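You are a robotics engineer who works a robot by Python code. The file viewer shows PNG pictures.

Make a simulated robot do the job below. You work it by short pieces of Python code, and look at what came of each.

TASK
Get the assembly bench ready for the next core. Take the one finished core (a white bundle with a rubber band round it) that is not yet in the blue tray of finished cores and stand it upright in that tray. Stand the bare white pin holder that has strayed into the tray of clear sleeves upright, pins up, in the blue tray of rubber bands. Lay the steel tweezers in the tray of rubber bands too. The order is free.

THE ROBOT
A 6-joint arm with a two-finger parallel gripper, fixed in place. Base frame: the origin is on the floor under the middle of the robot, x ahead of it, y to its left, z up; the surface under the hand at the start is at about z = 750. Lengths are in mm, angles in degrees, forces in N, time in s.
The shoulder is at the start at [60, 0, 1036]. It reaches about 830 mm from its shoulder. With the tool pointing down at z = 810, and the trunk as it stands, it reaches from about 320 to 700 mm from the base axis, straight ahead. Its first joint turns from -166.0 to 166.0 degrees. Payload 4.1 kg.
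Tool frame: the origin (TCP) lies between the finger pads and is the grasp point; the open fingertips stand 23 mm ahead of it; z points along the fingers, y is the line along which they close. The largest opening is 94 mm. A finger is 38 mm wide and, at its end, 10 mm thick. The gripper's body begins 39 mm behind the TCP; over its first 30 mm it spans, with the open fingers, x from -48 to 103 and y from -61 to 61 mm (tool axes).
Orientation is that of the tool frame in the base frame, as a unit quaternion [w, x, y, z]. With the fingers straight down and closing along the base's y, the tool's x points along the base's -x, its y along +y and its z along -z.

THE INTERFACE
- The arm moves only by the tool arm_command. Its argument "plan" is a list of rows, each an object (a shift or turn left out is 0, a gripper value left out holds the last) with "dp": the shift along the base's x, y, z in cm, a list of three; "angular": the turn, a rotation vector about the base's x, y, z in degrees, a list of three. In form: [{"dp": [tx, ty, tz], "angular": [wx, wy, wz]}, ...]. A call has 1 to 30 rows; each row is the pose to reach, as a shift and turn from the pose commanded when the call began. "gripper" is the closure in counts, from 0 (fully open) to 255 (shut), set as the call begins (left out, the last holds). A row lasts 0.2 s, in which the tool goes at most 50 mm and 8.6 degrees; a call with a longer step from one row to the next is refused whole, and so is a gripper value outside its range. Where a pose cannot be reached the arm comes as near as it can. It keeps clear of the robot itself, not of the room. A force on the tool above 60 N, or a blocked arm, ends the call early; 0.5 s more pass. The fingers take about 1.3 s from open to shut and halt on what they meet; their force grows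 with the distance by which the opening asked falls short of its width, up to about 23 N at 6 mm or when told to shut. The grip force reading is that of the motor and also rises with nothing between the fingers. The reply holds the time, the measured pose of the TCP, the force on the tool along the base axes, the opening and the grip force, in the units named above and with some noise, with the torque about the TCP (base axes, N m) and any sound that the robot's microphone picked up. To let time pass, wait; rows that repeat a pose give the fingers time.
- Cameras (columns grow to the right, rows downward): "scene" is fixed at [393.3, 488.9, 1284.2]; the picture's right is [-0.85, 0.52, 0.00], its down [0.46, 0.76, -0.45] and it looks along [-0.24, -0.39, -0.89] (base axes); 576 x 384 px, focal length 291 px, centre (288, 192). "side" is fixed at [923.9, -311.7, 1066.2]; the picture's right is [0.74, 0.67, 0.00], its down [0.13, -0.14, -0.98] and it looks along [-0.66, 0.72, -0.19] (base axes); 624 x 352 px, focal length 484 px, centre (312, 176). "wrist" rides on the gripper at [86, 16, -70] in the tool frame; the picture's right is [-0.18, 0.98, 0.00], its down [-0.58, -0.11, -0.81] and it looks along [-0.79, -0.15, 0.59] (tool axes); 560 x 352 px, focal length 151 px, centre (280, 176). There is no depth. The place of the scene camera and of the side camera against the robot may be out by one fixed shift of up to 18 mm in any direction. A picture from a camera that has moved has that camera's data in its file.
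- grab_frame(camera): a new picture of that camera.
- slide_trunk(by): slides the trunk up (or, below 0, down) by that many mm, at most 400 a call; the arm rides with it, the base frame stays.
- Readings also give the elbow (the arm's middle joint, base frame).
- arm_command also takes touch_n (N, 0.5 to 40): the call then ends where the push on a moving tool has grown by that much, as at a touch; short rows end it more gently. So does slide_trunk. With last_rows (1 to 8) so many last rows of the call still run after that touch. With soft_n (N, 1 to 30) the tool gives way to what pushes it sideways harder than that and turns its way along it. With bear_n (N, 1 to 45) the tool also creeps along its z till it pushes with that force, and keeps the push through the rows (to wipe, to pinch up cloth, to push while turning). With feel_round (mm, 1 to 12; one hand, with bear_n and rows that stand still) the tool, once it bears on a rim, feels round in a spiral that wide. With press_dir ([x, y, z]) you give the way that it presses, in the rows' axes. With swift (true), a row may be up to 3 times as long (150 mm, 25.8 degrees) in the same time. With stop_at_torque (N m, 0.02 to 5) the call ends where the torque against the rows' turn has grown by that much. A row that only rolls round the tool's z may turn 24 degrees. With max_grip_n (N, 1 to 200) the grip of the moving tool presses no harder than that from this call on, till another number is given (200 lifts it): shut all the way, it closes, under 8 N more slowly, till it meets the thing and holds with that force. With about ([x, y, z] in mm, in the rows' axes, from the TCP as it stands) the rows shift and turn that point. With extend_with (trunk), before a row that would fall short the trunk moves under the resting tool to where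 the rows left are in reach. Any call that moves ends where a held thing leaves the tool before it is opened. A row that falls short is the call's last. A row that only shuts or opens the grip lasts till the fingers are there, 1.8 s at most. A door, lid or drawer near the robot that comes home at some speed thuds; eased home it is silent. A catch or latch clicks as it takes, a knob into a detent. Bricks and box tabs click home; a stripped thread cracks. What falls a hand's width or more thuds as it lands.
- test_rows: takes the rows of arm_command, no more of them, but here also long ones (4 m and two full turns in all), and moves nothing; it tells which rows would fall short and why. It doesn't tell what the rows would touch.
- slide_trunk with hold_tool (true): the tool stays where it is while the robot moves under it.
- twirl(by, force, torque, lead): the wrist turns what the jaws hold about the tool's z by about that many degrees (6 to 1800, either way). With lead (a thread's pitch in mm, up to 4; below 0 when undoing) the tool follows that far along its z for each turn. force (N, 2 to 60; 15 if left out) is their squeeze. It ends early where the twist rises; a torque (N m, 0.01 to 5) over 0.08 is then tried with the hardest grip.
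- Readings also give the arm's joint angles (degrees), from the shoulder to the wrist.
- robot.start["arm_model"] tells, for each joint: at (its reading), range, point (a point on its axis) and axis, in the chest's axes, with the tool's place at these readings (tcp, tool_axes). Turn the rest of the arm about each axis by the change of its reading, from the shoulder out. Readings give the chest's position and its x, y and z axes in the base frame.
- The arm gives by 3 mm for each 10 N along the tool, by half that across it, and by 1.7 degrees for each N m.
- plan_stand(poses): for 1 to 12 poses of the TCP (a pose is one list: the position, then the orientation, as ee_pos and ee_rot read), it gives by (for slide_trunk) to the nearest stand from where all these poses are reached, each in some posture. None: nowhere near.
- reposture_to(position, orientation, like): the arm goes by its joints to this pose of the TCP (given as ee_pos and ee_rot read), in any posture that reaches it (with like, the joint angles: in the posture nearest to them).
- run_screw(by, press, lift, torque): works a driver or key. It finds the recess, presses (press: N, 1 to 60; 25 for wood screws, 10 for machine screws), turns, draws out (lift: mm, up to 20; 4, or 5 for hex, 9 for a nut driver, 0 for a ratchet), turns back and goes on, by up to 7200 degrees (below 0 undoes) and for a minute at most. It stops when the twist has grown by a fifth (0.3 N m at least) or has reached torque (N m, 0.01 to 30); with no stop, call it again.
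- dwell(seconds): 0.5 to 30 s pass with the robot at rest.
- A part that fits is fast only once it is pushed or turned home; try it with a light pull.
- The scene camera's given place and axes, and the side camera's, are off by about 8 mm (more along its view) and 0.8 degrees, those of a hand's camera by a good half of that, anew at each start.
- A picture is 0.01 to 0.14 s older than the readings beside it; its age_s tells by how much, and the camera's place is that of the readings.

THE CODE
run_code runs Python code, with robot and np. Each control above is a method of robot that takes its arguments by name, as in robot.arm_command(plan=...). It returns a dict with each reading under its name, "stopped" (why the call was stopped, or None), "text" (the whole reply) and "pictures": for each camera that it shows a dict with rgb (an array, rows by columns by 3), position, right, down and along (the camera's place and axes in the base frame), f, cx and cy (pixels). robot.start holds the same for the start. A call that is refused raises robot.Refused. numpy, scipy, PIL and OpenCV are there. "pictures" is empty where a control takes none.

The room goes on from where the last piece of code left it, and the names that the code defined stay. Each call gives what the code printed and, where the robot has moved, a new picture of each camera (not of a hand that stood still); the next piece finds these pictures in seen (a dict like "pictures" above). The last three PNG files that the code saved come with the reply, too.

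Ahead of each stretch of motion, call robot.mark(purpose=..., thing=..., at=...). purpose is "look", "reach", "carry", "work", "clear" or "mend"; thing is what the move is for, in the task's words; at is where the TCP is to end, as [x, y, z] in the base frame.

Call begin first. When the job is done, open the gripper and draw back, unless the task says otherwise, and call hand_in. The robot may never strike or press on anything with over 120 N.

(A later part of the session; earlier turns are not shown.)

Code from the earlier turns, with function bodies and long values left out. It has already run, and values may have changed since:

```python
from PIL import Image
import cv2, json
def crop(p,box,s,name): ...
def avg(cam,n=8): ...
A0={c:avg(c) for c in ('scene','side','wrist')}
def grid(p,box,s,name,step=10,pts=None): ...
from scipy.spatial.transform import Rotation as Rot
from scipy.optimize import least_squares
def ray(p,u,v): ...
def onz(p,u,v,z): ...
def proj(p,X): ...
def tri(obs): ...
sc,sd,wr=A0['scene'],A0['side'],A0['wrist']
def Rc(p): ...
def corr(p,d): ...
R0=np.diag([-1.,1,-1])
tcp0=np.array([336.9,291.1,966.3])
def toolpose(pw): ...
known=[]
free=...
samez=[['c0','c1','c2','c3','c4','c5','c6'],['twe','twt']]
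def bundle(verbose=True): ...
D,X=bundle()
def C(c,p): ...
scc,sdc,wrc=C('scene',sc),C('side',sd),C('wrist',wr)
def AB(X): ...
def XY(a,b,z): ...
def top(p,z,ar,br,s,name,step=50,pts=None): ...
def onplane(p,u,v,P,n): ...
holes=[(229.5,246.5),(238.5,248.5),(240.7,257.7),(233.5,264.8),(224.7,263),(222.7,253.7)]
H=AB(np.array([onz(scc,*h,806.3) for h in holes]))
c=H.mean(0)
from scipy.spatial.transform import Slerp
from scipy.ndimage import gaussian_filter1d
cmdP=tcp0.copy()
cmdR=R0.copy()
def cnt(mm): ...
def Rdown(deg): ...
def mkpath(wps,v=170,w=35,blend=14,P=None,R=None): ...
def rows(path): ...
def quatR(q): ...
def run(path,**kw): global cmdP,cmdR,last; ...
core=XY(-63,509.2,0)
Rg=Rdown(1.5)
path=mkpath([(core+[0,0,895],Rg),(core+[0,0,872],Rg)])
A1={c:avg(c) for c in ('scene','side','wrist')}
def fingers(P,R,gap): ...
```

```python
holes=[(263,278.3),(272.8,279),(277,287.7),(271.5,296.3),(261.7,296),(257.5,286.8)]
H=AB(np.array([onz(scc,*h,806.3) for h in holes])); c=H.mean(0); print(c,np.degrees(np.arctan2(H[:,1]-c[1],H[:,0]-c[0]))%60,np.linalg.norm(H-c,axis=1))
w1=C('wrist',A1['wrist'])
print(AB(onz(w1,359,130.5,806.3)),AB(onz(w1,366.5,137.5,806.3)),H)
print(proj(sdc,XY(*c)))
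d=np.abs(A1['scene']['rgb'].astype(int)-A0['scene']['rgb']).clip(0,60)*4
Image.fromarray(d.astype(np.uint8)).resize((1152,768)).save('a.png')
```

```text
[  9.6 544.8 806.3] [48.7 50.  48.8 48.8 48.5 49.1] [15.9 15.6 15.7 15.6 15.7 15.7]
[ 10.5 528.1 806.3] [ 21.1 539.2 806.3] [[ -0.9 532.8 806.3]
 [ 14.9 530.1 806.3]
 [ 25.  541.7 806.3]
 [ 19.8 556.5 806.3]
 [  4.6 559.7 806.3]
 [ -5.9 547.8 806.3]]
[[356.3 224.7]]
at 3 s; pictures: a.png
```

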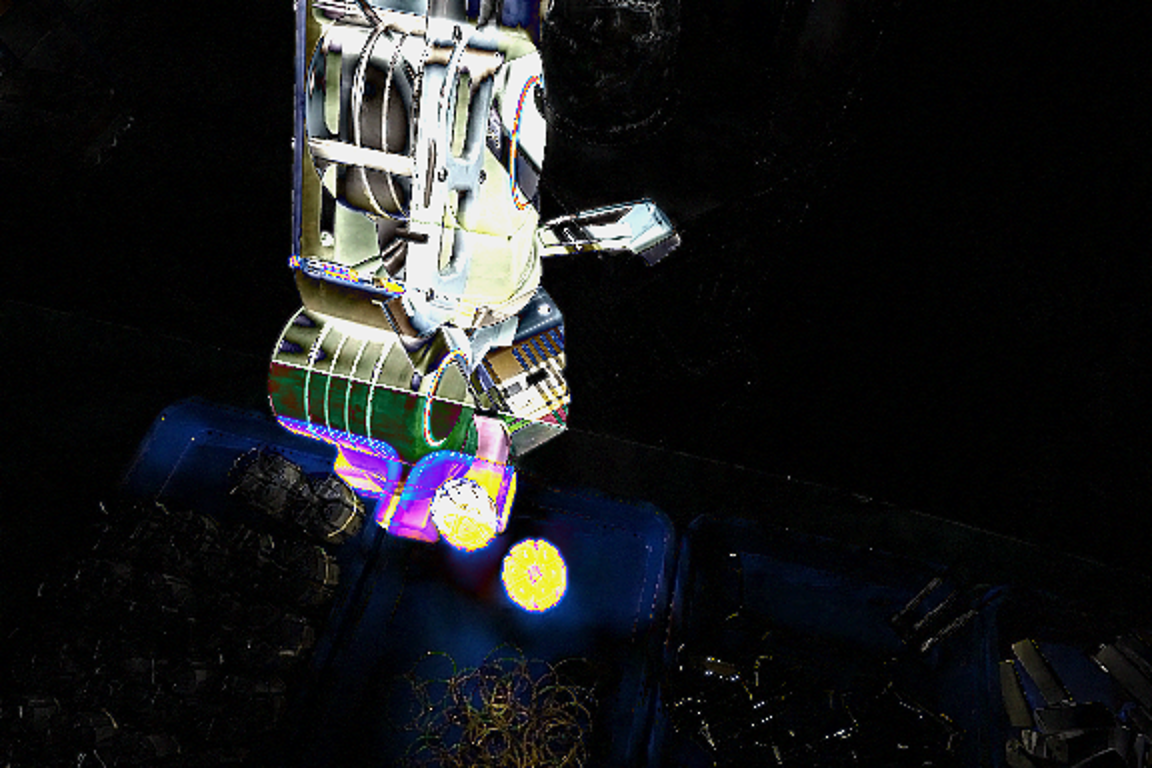

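```python
grid(A1['wrist'],(100,105,240,215),9,'a.png',step=10,pts=proj(w1,np.array([X[k] for k in('c1','c2','c3','c4','c6')])))
top(w1,753,(-120,120),(560,720),5,'b.png',step=20)
top(scc,753,(-120,120),(560,720),5,'c.png',step=20)
```

```text
at 3 s; pictures: a.png, b.png, c.png
```

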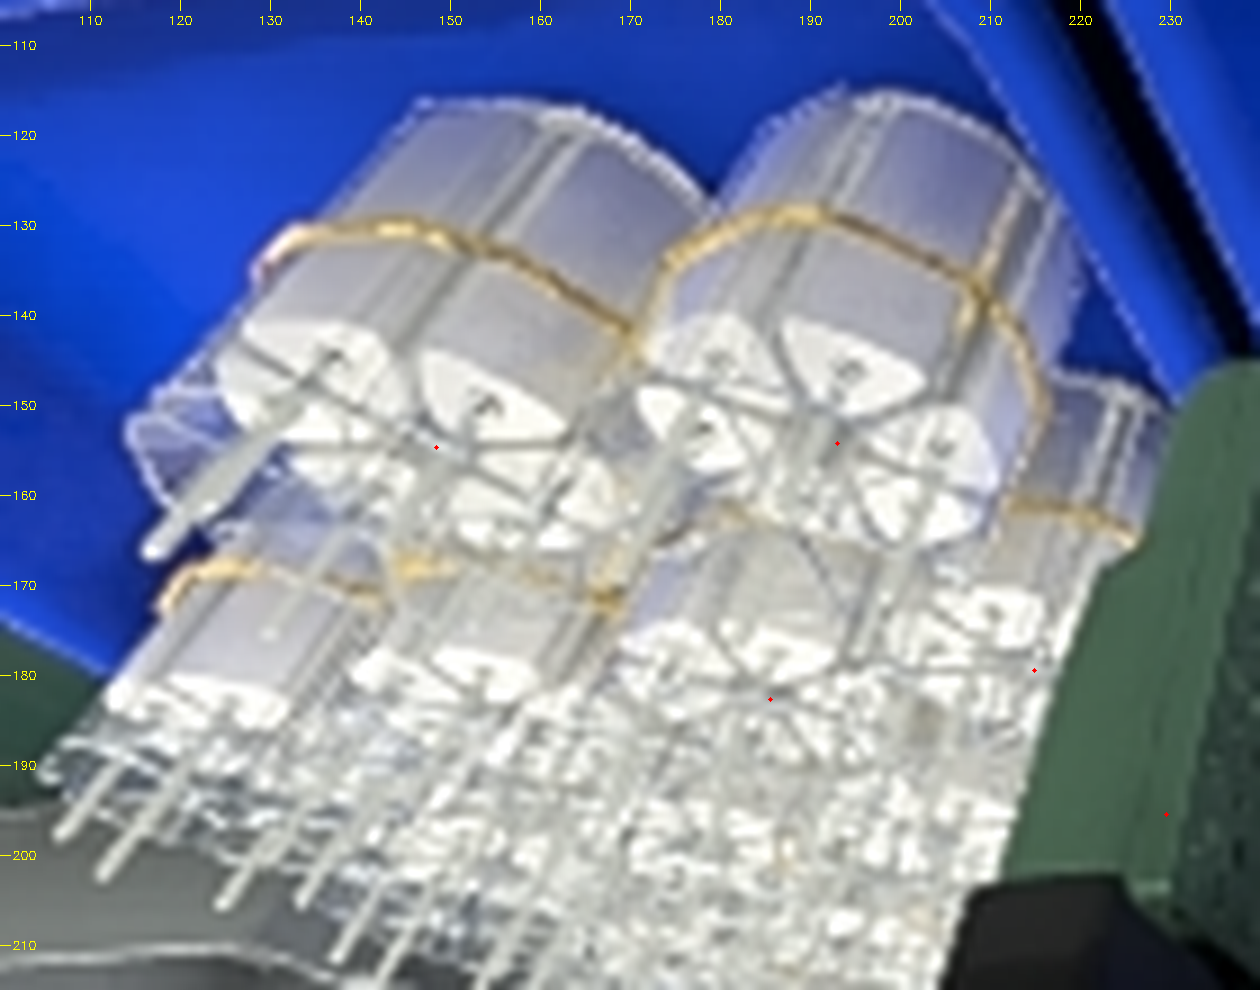

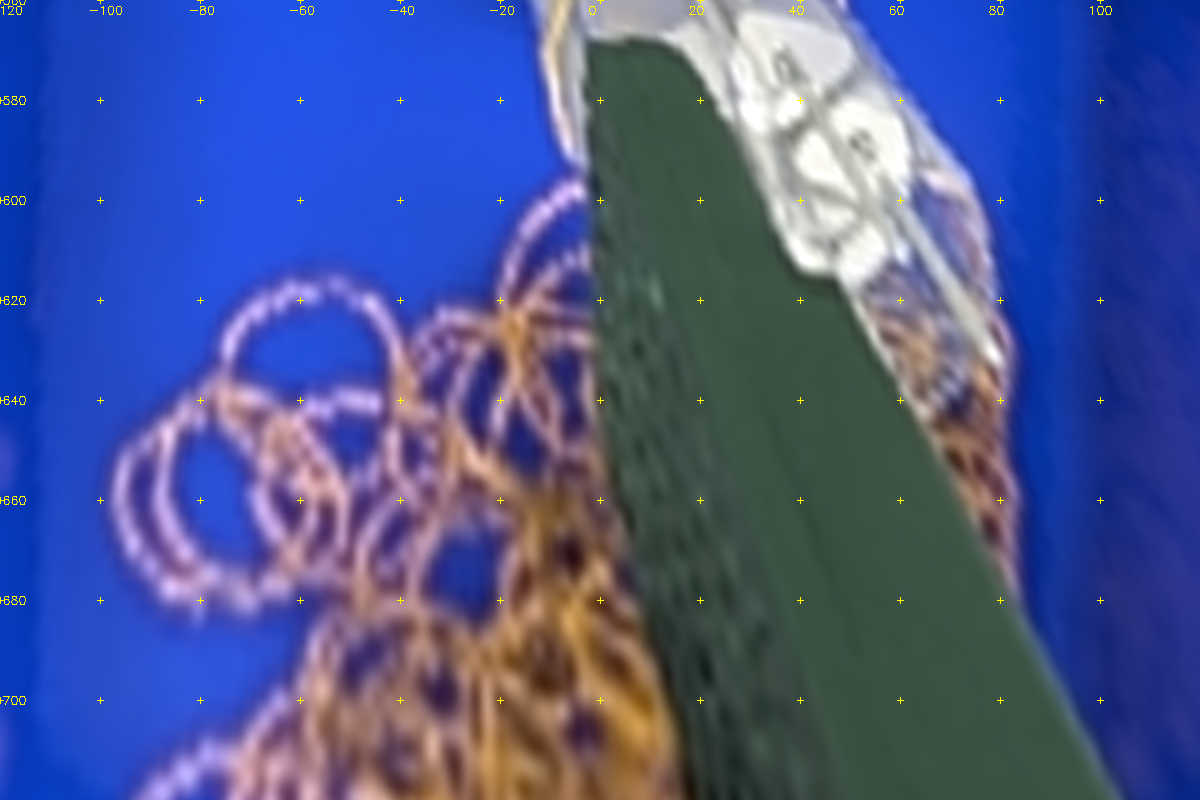

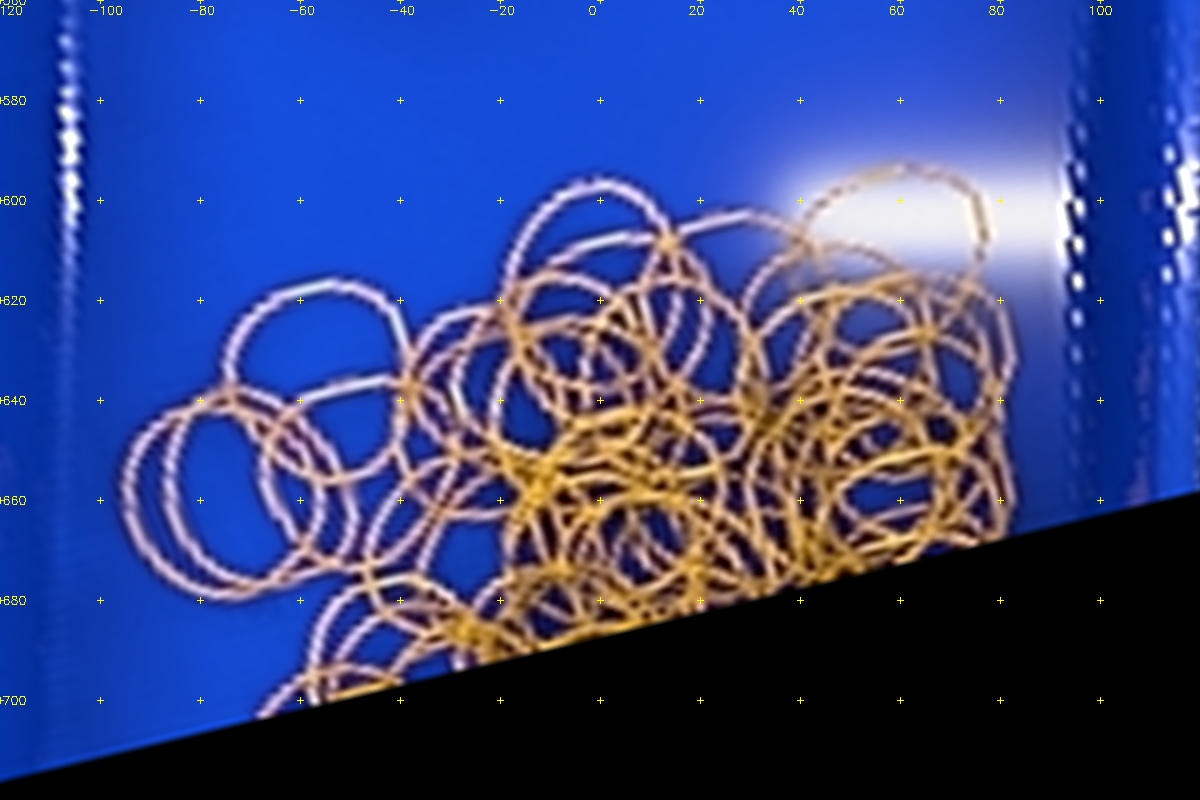

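```python
W1=A1['wrist']; P1,R1=toolpose(W1)
for x,y,u,v in[(19,-43,334.3,220.5),(-19,-43,356.8,219.8),(19,33,329,208.7)]: known.append(('side',sd,P1+R1@[x,y,23],u,v,0.6))
free['c1'].append(('wrist',W1,191.3,153.6))
free['h1']=[('scene',sc,272.8,279),('wrist',W1,359,130.5)]
free['h2']=[('scene',sc,277,287.7),('wrist',W1,366.5,137.5)]
free['cn']=[('scene',sc,267.25,287.3),('side',sd,356,224.7)]
for n,(p,q) in {'b1':((-96,658),(-94.5,658)),'b2':((-56,617.5),(-54.5,617)),'b3':((-76,639),(-74,639))}.items():
    free[n]=[('wrist',W1,*proj(w1,XY(*p,753))[0]),('scene',sc,*proj(scc,XY(*q,753))[0])]
samez[0]+=['h1','h2','cn']
D,X=bundle(False); scc,sdc=C('scene',sc),C('side',sd)
for n in X: print(n,AB(X[n]))
core=X['cn']*[1,1,0]; Rg=Rdown(11)
robot.mark(purpose='reach',thing='finished core',at=[float(x) for x in core+[0,0,806]])
path=mkpath([(core+[0,0,874],Rg),(core+[0,0,806],Rg)],v=95,blend=7)
for p,R in path: print(AB(p))
r=run(path,gripper=cnt(72))
```

```text
[[ -1.06 -13.15   1.79   0.38  -0.34  -0.35]
 [ -8.34  -5.63  -2.22   0.27  -0.29  -0.08]
 [ -6.42  -6.23  -2.25  -0.15  -0.6   -0.02]] [-4.2 -7.5  4.9] 16.084295312497986
c0 [-65.4 508.7 806.5]
c1 [-186.3  531.   806.1]
c2 [-241.3  522.9  806.1]
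c3 [-186.8  585.9  806.4]
c4 [-186.1  636.9  806.3]
c5 [-185.9  687.7  806.6]
c6 [-237.2  587.   805.9]
disc [311.8 513.7 772.2]
twe [238.2 412.6 754.7]
twt [318.9 390.3 754.8]
h1 [ 10.8 529.3 805.6]
h2 [ 21.3 540.7 805.6]
cn [  6.4 544.  806.5]
b1 [-96.8 656.6 754.8]
b2 [-57.  615.9 755.2]
b3 [-76.6 637.7 754.6]
[-57.6 511.9 872.2]
[-46.7 517.4 872.5]
[-30.5 525.5 872.9]
[-14.2 533.7 873.4]
[  1.2 541.4 872.8]
[  6.3 543.9 860.5]
[  6.4 544.  842.4]
[  6.4 544.  824.2]
[  6.4 544.  812.1]
[  6.4 544.  806. ]
t 5.1 rows 10 cmd [  6.4 544.  806. ] meas [  6.3 543.6 806.4] cam None F [-0.1, 0.1, 0.5] gap 72.1 0.1 J [-51.0, 48.6, 0.0, 90.9, 0.0, 40.7, -5.5] stop None {}
at 5 s; pictures: scene, wrist, side
```

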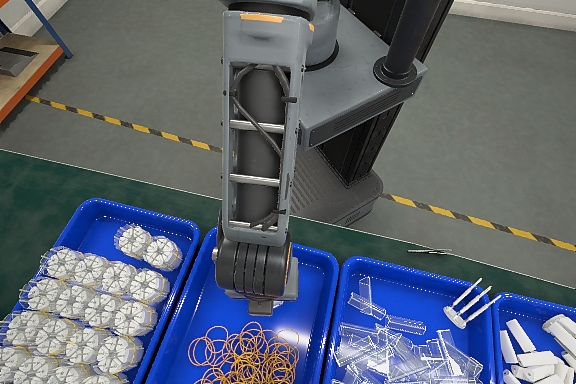

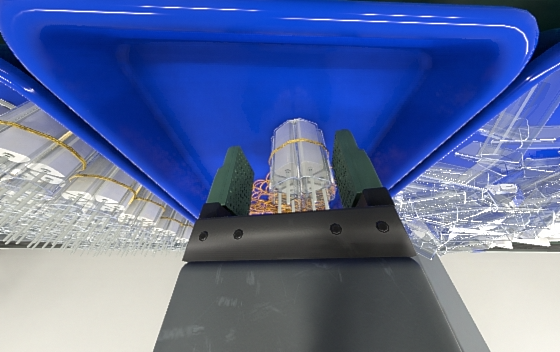

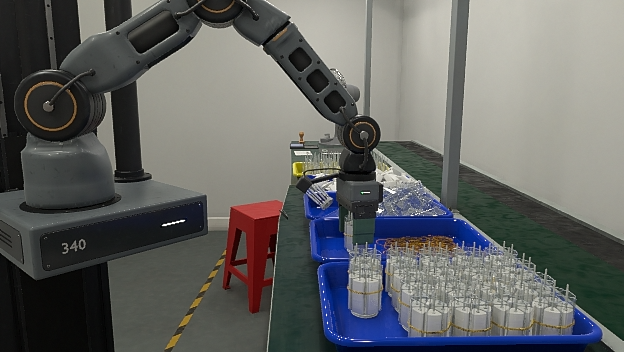

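```python
A2={c:avg(c,5) for c in ('side','wrist')}
w2=C('wrist',A2['wrist']); P2,R2=toolpose(A2['wrist']); print(AB(P2))
def ring(c,r,z,n=24): return np.array([[c[0]+r*np.cos(t),c[1]+r*np.sin(t),z] for t in np.arange(n)*2*np.pi/n])
pts=np.r_[ring(core,25.5,789),fingers(P2,R2,72)]
grid(w2,(220,105,380,220),8,'a.png',pts=proj(w2,pts))
grid(A2['side'],(325,190,400,270),12,'b.png',step=5,pts=proj(sdc,pts))
```

```text
[  5.6 543.2 805.6]
at 5 s; pictures: a.png, b.png
```

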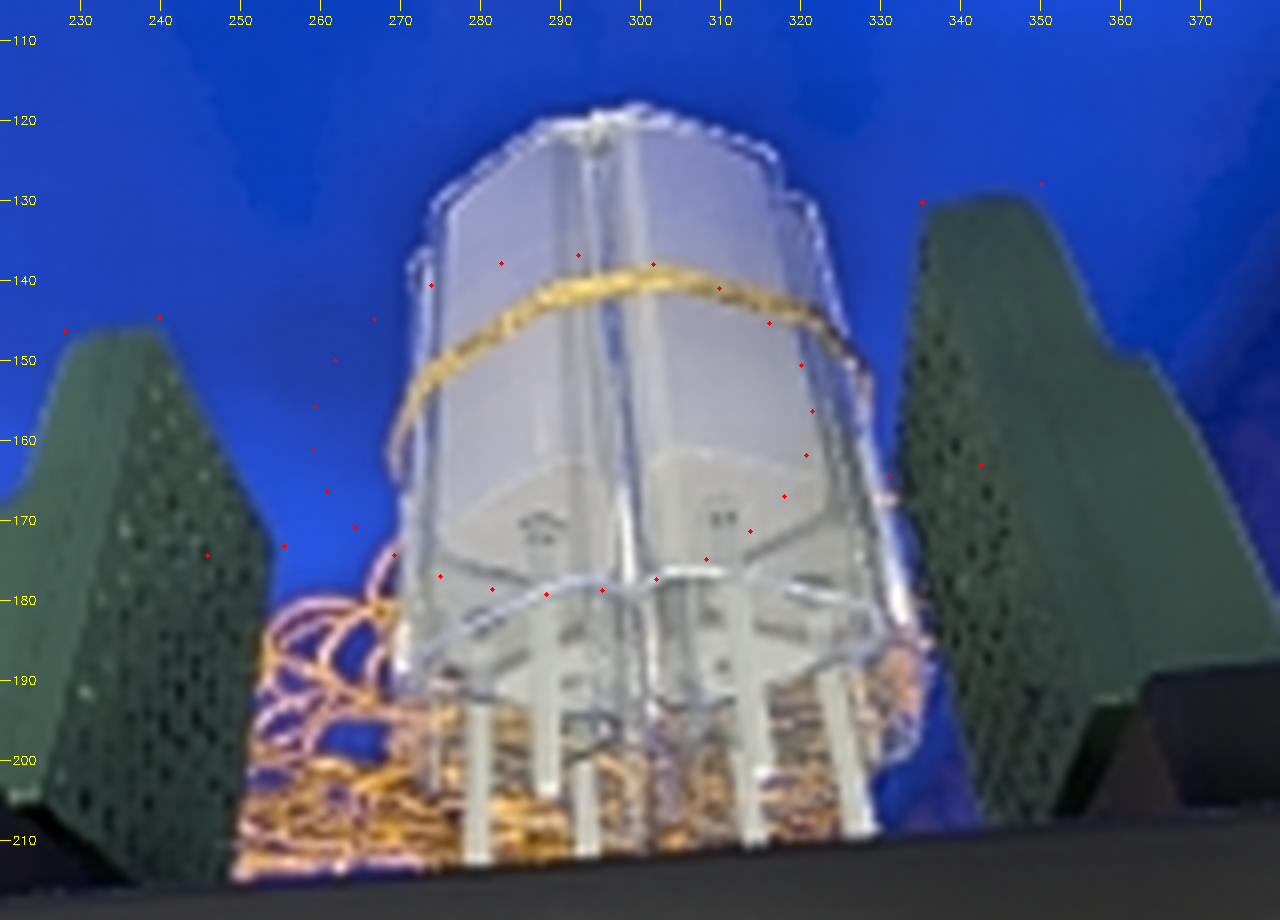

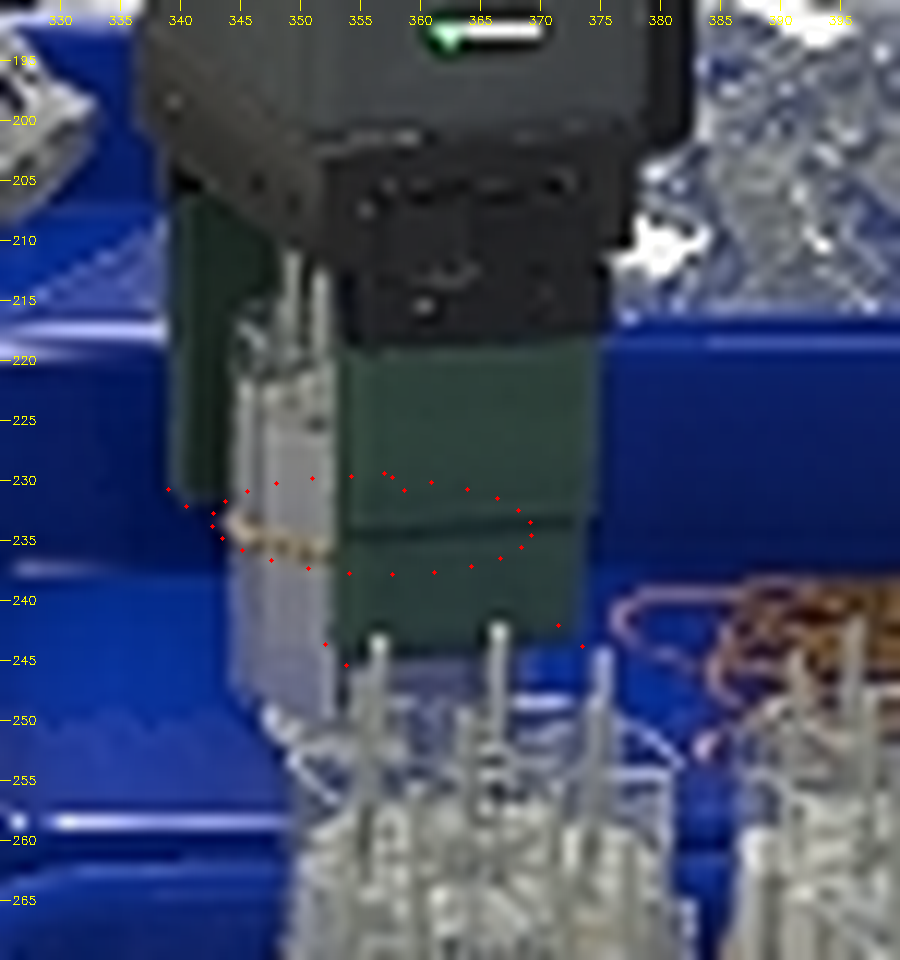

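```python
for k in('h1','h2','cn'): free.pop(k); samez[0].remove(k)
D,X=bundle(False); scc,sdc=C('scene',sc),C('side',sd)
for n in X: print(n,AB(X[n]))
w2=C('wrist',A2['wrist'])
h1,h2=onz(w2,287.6,171,806.3),onz(w2,310.3,169.3,806.3)
m=(h1+h2)/2; e=(h2-h1); L=np.linalg.norm(e); e/=L; n=np.array([e[1],-e[0],0])
cc=m+n*L*0.866; print(AB(h1),AB(h2),L,AB(cc),R2.T@(cc-P2),R2.T@e)
ref=A2['wrist']['rgb'][110:205,260:330].astype(np.float32).mean(2)
for i in range(6):
    g=robot.grab_frame(camera='wrist'); p=g['pictures']['wrist']
    print(g.get('time'),p['age_s'],np.round(cv2.phaseCorrelate(ref.copy(),p['rgb'][110:205,260:330].astype(np.float32).mean(2))[0],2))
```

```text
[[  0.62 -13.25  -1.6    0.36  -0.3   -0.19]
 [ -9.1   -5.55  -0.55   0.28  -0.24  -0.15]
 [ -6.73  -6.45  -2.13  -0.21  -0.47  -0.07]] [-5.3 -6.7  5.4] 13.633433614465286
c0 [-64.7 508.9 806.8]
c1 [-185.9  531.   806.5]
c2 [-240.9  522.9  806.5]
c3 [-186.4  586.3  806.8]
c4 [-185.9  637.6  806.7]
c5 [-185.8  688.8  807. ]
c6 [-237.   587.4  806.4]
disc [315.6 514.9 771.4]
twe [241.6 413.1 754. ]
twt [322.9 390.9 754. ]
b1 [-96.5 657.8 754. ]
b2 [-56.4 616.9 754.2]
b3 [-76.2 638.8 753.8]
[  3.6 534.3 806.3] [ 19.2 532.3 806.3] 15.826097633277412 [ 13.2 546.9 806.3] [-5.1  6.7 -0.7] [-0.1  1.  -0. ]
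None 0.095 [ 0. -0.]
None 0.095 [-0. -0.]
None 0.095 [-0. -0.]
None 0.095 [ 0. -0.]
None 0.095 [ 0. -0.]
None 0.095 [ 0. -0.]
at 5 s; pictures: none, as the robot has not moved
```

```python
core=XY(13.3,546.8,0)
robot.mark(purpose='reach',thing='finished core',at=[float(x) for x in core+[0,0,805]])
r=run([(core+[0,0,805],Rdown(9))])
r=run([(cmdP,cmdR)],gripper=255,max_grip_n=14)
```

```text
t 5.6 rows 1 cmd [ 13.3 546.8 805. ] meas [ 12.2 547.9 804.8] cam None F [-0.5, -0.2, -0.7] gap 72.1 0.0 J [-51.8, 49.3, 0.0, 89.8, 0.0, 41.1, -2.7] stop None {}
t 7.0 rows 1 cmd [ 13.3 546.8 805. ] meas [ 12.3 547.6 804.5] cam None F [-0.1, 0.4, -0.4] gap 47.6 13.1 J [-51.8, 49.3, 0.0, 89.8, -0.1, 41.1, -2.6] stop None {}
at 7 s; pictures: scene, wrist, side
```

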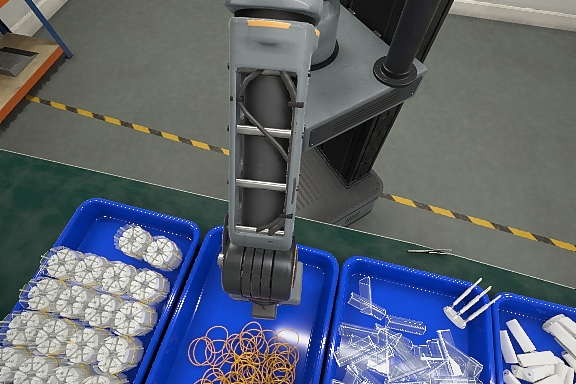

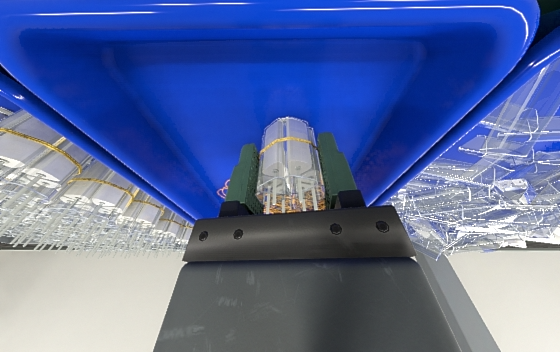

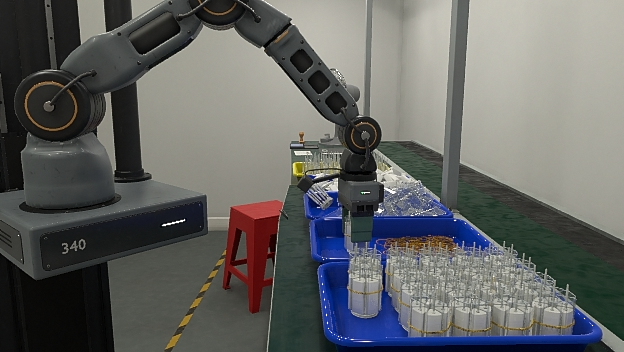

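```python
place=XY(-318,523,0); Rp=Rdown(0)
robot.mark(purpose='carry',thing='finished core',at=[float(x) for x in place+[0,0,805]])
path=mkpath([(core+[0,0,870],cmdR),(XY(-70,540,916),None),(place+[0,0,916],Rp),(place+[0,0,885],Rp)],v=190,blend=12)
for p,R in path: print(AB(p))
r=run(path)
```

```text
[ 13.3 546.8 817.2]
[ 13.3 546.8 841.6]
[  4.5 546.1 873.1]
[-26.  543.6 891.7]
[-58.1 541.  909. ]
[-92.9 538.4 915.9]
[-129.5  535.9  916. ]
[-166.   533.4  916. ]
[-202.6  530.9  916. ]
[-239.2  528.4  916. ]
[-275.8  525.9  916. ]
[-309.9  523.6  913.5]
[-317.7  523.   896.9]
[-318.  523.  885.]
t 10.3 rows 14 cmd [-318.  523.  885.] meas [-318.9  521.1  886. ] cam None F [0.4, -0.2, 1.0] gap 47.6 12.8 J [-15.6, 47.4, 0.0, 76.6, 0.2, 56.1, -30.0] stop None {}
at 10 s; pictures: scene, wrist, side
```

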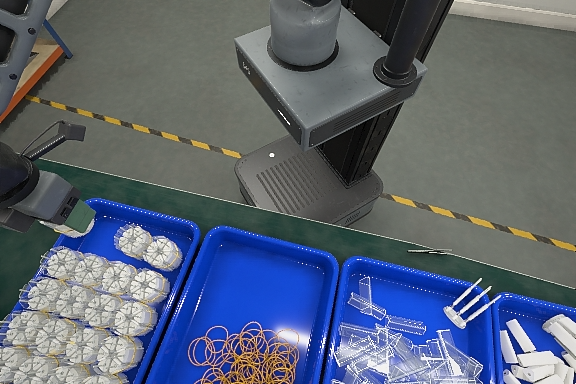

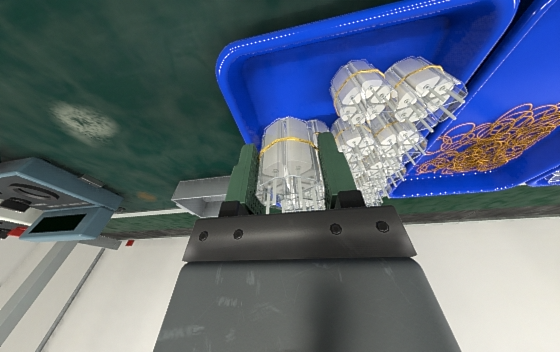

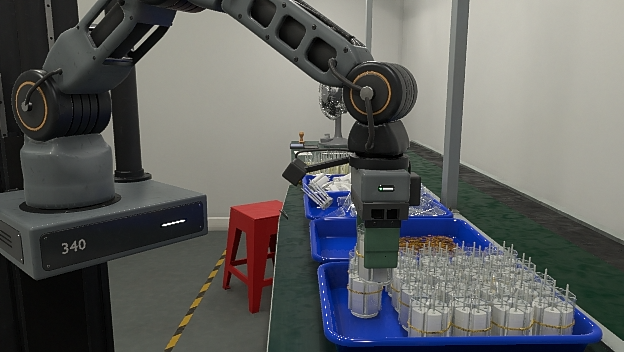

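```python
A3={c:avg(c,5) for c in ('side','wrist','scene')}
w3=C('wrist',A3['wrist']); P3,R3=toolpose(A3['wrist']); print(AB(P3))
top(w3,790,(-400,-140),(440,620),5,'a.png',step=20,pts=np.r_[ring(place,25,790),fingers(place+[0,0,805],Rp,62)])
top(w3,806.5,(-400,-140),(440,620),5,'b.png',step=20,pts=np.r_[ring(place,25,790),fingers(place+[0,0,805],Rp,62),[X['c1'],X['c2']]])
grid(A3['side'],(345,190,420,295),10,'c.png',step=5,pts=proj(sdc,fingers(P3,R3,47.6)))
```

```text
[-318.5  522.   884.4]
at 10 s; pictures: a.png, b.png, c.png
```

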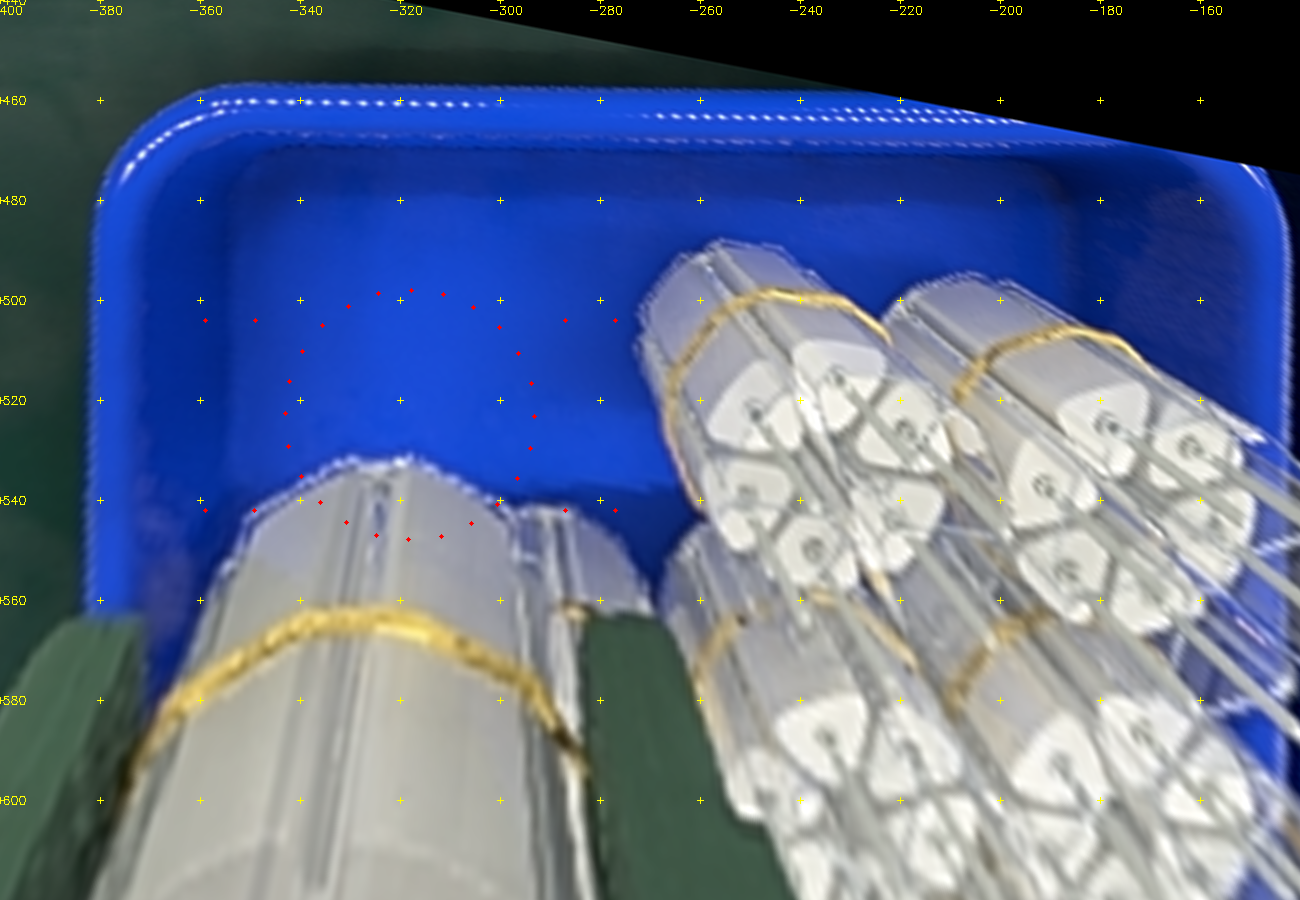

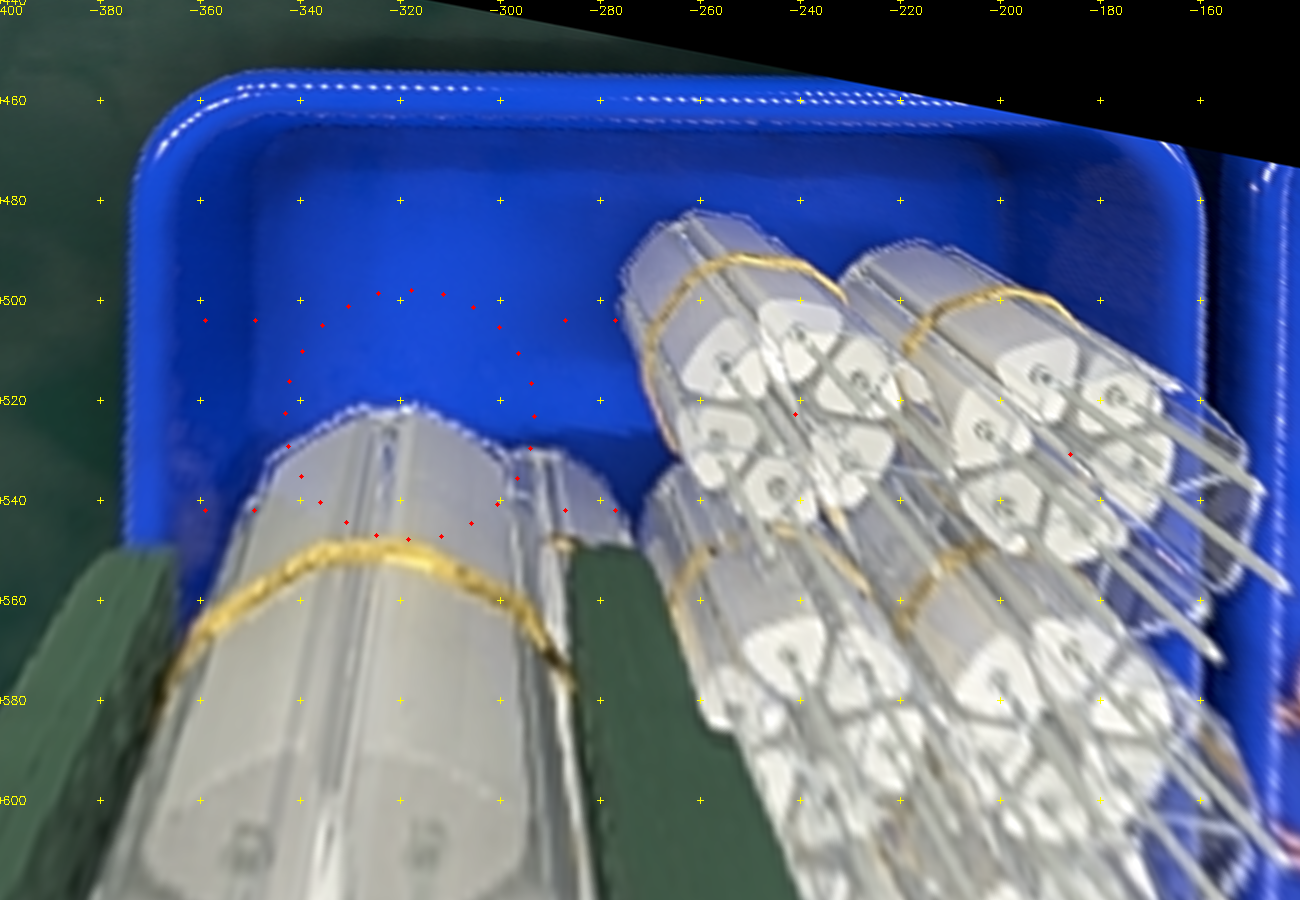

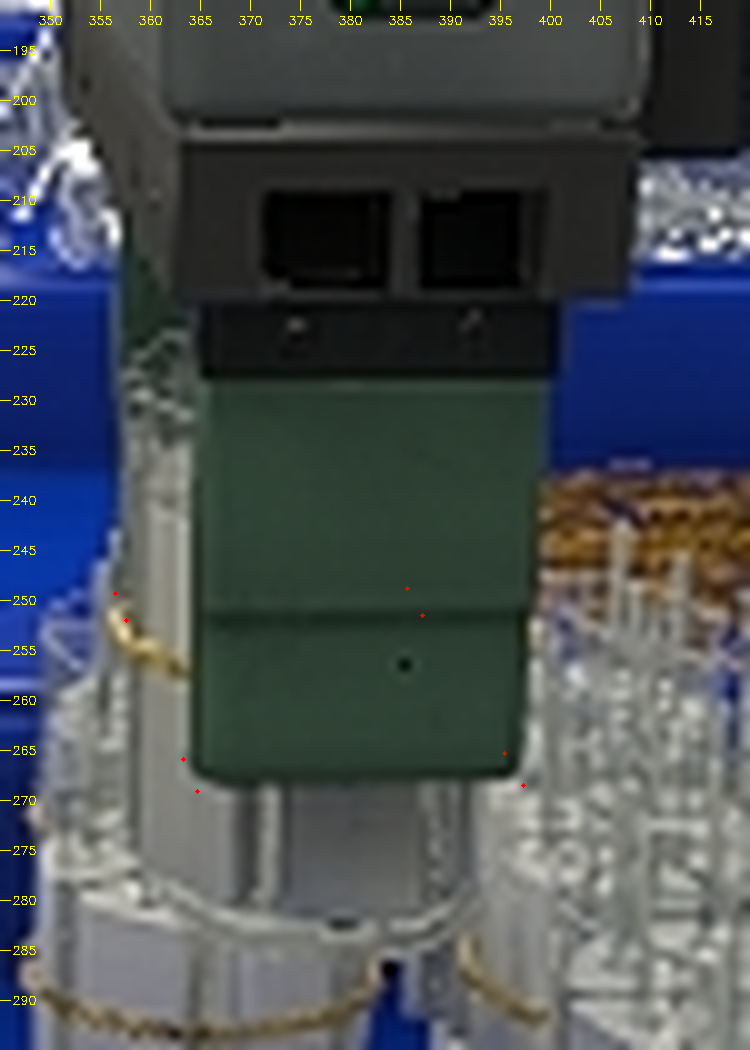

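```python
place=XY(-319,523,0)
robot.mark(purpose='carry',thing='finished core',at=[float(x) for x in place+[0,0,805]])
r=run(mkpath([(place+[0,0,810],Rp)],v=130))
r=run([(place+[0,0,z],Rp) for z in(808,806,804.5,803,801.5)],touch_n=2.5)
```

```text
t 11.6 rows 5 cmd [-319.  523.  810.] meas [-318.8  522.5  808.5] cam None F [0.4, 0.5, -1.3] gap 47.6 13.3 J [-15.6, 55.8, 0.0, 75.7, 0.2, 48.6, -30.1] stop None {}
time: 13.1
ee_pos: [594.3, 151.4, 805.7]
ee_rot: [0.0, -0.387, 0.922, 0.001]
force: [-0.3, -0.1, 0.2]
wrist_torque: [0.0, 0.0, -0.02]
finger_gap: 47.6
grip_force: 13.3
joint angles: [-15.6, 56.4, 0.0, 75.3, 0.2, 48.4, -30.0]
elbow: [328.3, 74.8, 1178.6]
joints allow a turn about the tool's z of: [200.0, -140.0]
trunk travel left (down, up): [-466.0, 124.0]
chest position: [-0.2, 0.4, 1036.1]
chest axes: [[1.0, 0.0, 0.0], [0.0, 1.0, -0.0001], [0.0, 0.0001, 1.0]]
stopped in row 5: the force on the tool changed by as much as was asked; the commanded pose now lies on the row's line, as far along as the tool got
t 13.1 rows 5 cmd [-317.8  524.5  805.7] meas [-317.8  524.5  805.7] cam None F [-0.3, -0.1, 0.2] gap 47.6 13.3 J [-15.6, 56.4, 0.0, 75.3, 0.2, 48.4, -30.0] stop stopped in row 5: the force on the tool changed by as much as was asked; the commanded pose now lies on the row's line, as far along as the tool got {}
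at 13 s; pictures: scene, wrist, side
```

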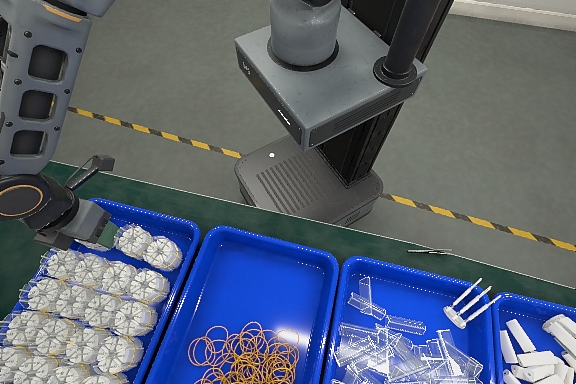

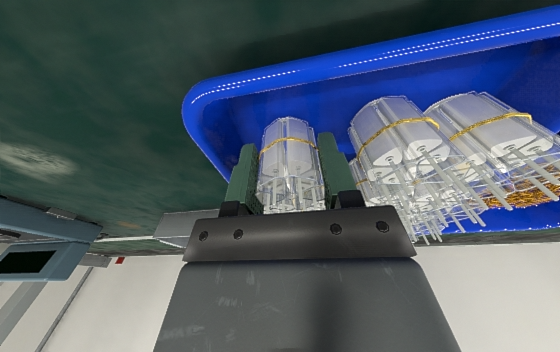

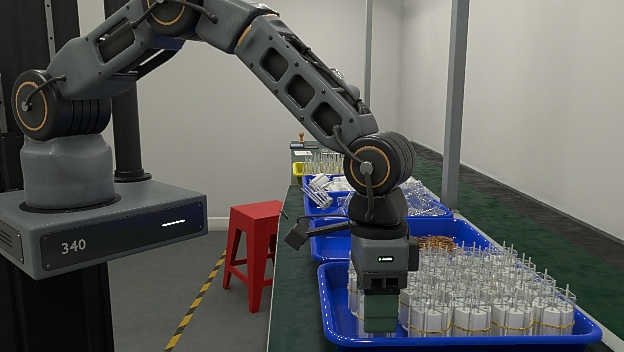

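```python
Pn,Rn=toolpose(seen['wrist']); print(AB(Pn))
cmdP=place+[0,0,Pn[2]]; cmdR=Rp.copy()
tipc,_=tri([(scc,489.5,288),(sdc,307,183.7)]); dc=X['disc']
ax=tipc-dc; print(AB(tipc),AB(dc),_,np.linalg.norm(ax)); ax/=np.linalg.norm(ax); print(np.array2string(AB(ax),precision=3),np.degrees(np.arcsin(ax[2])),np.degrees(np.arctan2(ax[1],ax[0])))
def hframe(az,el):
    az,el=np.radians([az,el]); h=np.array([np.cos(az),np.sin(az),0]); u=h*np.cos(el)+[0,0,np.sin(el)]; n=-h*np.sin(el)+[0,0,np.cos(el)]; l=np.cross(u,n); return u,n,l
def hmodel(q):
    B=q[:3]; u,n,l=hframe(q[3],q[4]); ang=np.radians(q[5]+60*np.arange(6)); rad=np.cos(ang)[:,None]*n+np.sin(ang)[:,None]*l
    return B+u*7+rad*q[6], B+u*q[8]+rad*q[7]
def hdisc(q,h=0,r=20,N=40):
    u,n,l=hframe(q[3],q[4]); t=np.linspace(0,2*np.pi,N); return q[:3]+u*h+r*(np.cos(t)[:,None]*n+np.sin(t)[:,None]*l)
def hdraw(p,q,box,s,name):
    grid(p,box,s,name,step=5 if s>9 else 10); im=np.array(Image.open(name)); f=lambda Y:((proj(p,Y)-box[:2])*s).round().astype(np.int32)
    b,t=hmodel(q)
    for i,(x,y) in enumerate(zip(f(b),f(t))): cv2.line(im,tuple(map(int,x)),tuple(map(int,y)),(255,0,0),1); cv2.putText(im,str(i),tuple(map(int,y)),0,0.6,(0,255,0),2)
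    for h in(0,6): cv2.polylines(im,[f(hdisc(q,h))],True,(255,0,0),1)
    Image.fromarray(im).save(name)
tips=[(scc,481.3,278.7),(scc,491,286.5),(scc,500.5,295.7),(sdc,301.2,188.3),(sdc,305,188.2),(sdc,304.2,183.2),(sdc,309.3,179.3)]
best=[]
for roll in range(0,60,10):
    def res(q):
        b,t=hmodel(q); u=hframe(q[3],q[4])[0]; r=[]
        for p,uu,vv in tips:
            e=proj(p,t)-[uu,vv]; r+=list(e[np.argmin((e**2).sum(1))]/0.4)
        r+=list((q[:3]+3*u-dc)/1.); r+=[(q[6]-15)/0.5,(q[7]-17)/2,(q[8]-82)/2]; return np.array(r)
    o=least_squares(res,np.r_[dc-3*ax,np.degrees(np.arctan2(ax[1],ax[0])),np.degrees(np.arcsin(ax[2])),roll,15,17,82]); best.append((o.cost,o.x)); print(round(o.cost,1),o.x)
qh=min(best,key=lambda x:x[0])[1]
hdraw(scc,qh,(435,270,510,335),14,'a.png'); hdraw(sdc,qh,(296,172,340,214),22,'b.png')
print(AB(hmodel(qh)[1]))
```

```text
[-318.9  523.5  803.8]
[349.  464.6 816. ] [315.6 514.9 771.4] [array([ 0.2, -0.6]), array([0.4, 0.1])] 75.07660715894787
[ 0.445 -0.67   0.595] 36.48090168937745 -168.1225636110752
5.9 [ 138.7  588.8  769.7 -169.4   35.2  -16.5   15.    18.4   80.7]
4.2 [ 138.8  588.7  769.7 -169.2   35.2  -14.8   15.    18.4   80.2]
5.9 [ 138.7  588.8  769.7 -169.4   35.2   43.5   15.    18.4   80.7]
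4.2 [ 138.8  588.7  769.7 -169.2   35.2   45.2   15.    18.4   80.2]
5.9 [ 138.7  588.8  769.7 -169.4   35.2   43.5   15.    18.4   80.7]
5.9 [ 138.7  588.8  769.7 -169.4   35.2   43.5   15.    18.4   80.7]
[[357.4 476.9 826.6]
 [367.1 471.2 812. ]
 [360.6 457.6 801.4]
 [344.5 449.7 805.4]
 [334.8 455.5 819.9]
 [341.2 469.1 830.5]]
at 13 s; pictures: a.png, b.png
```

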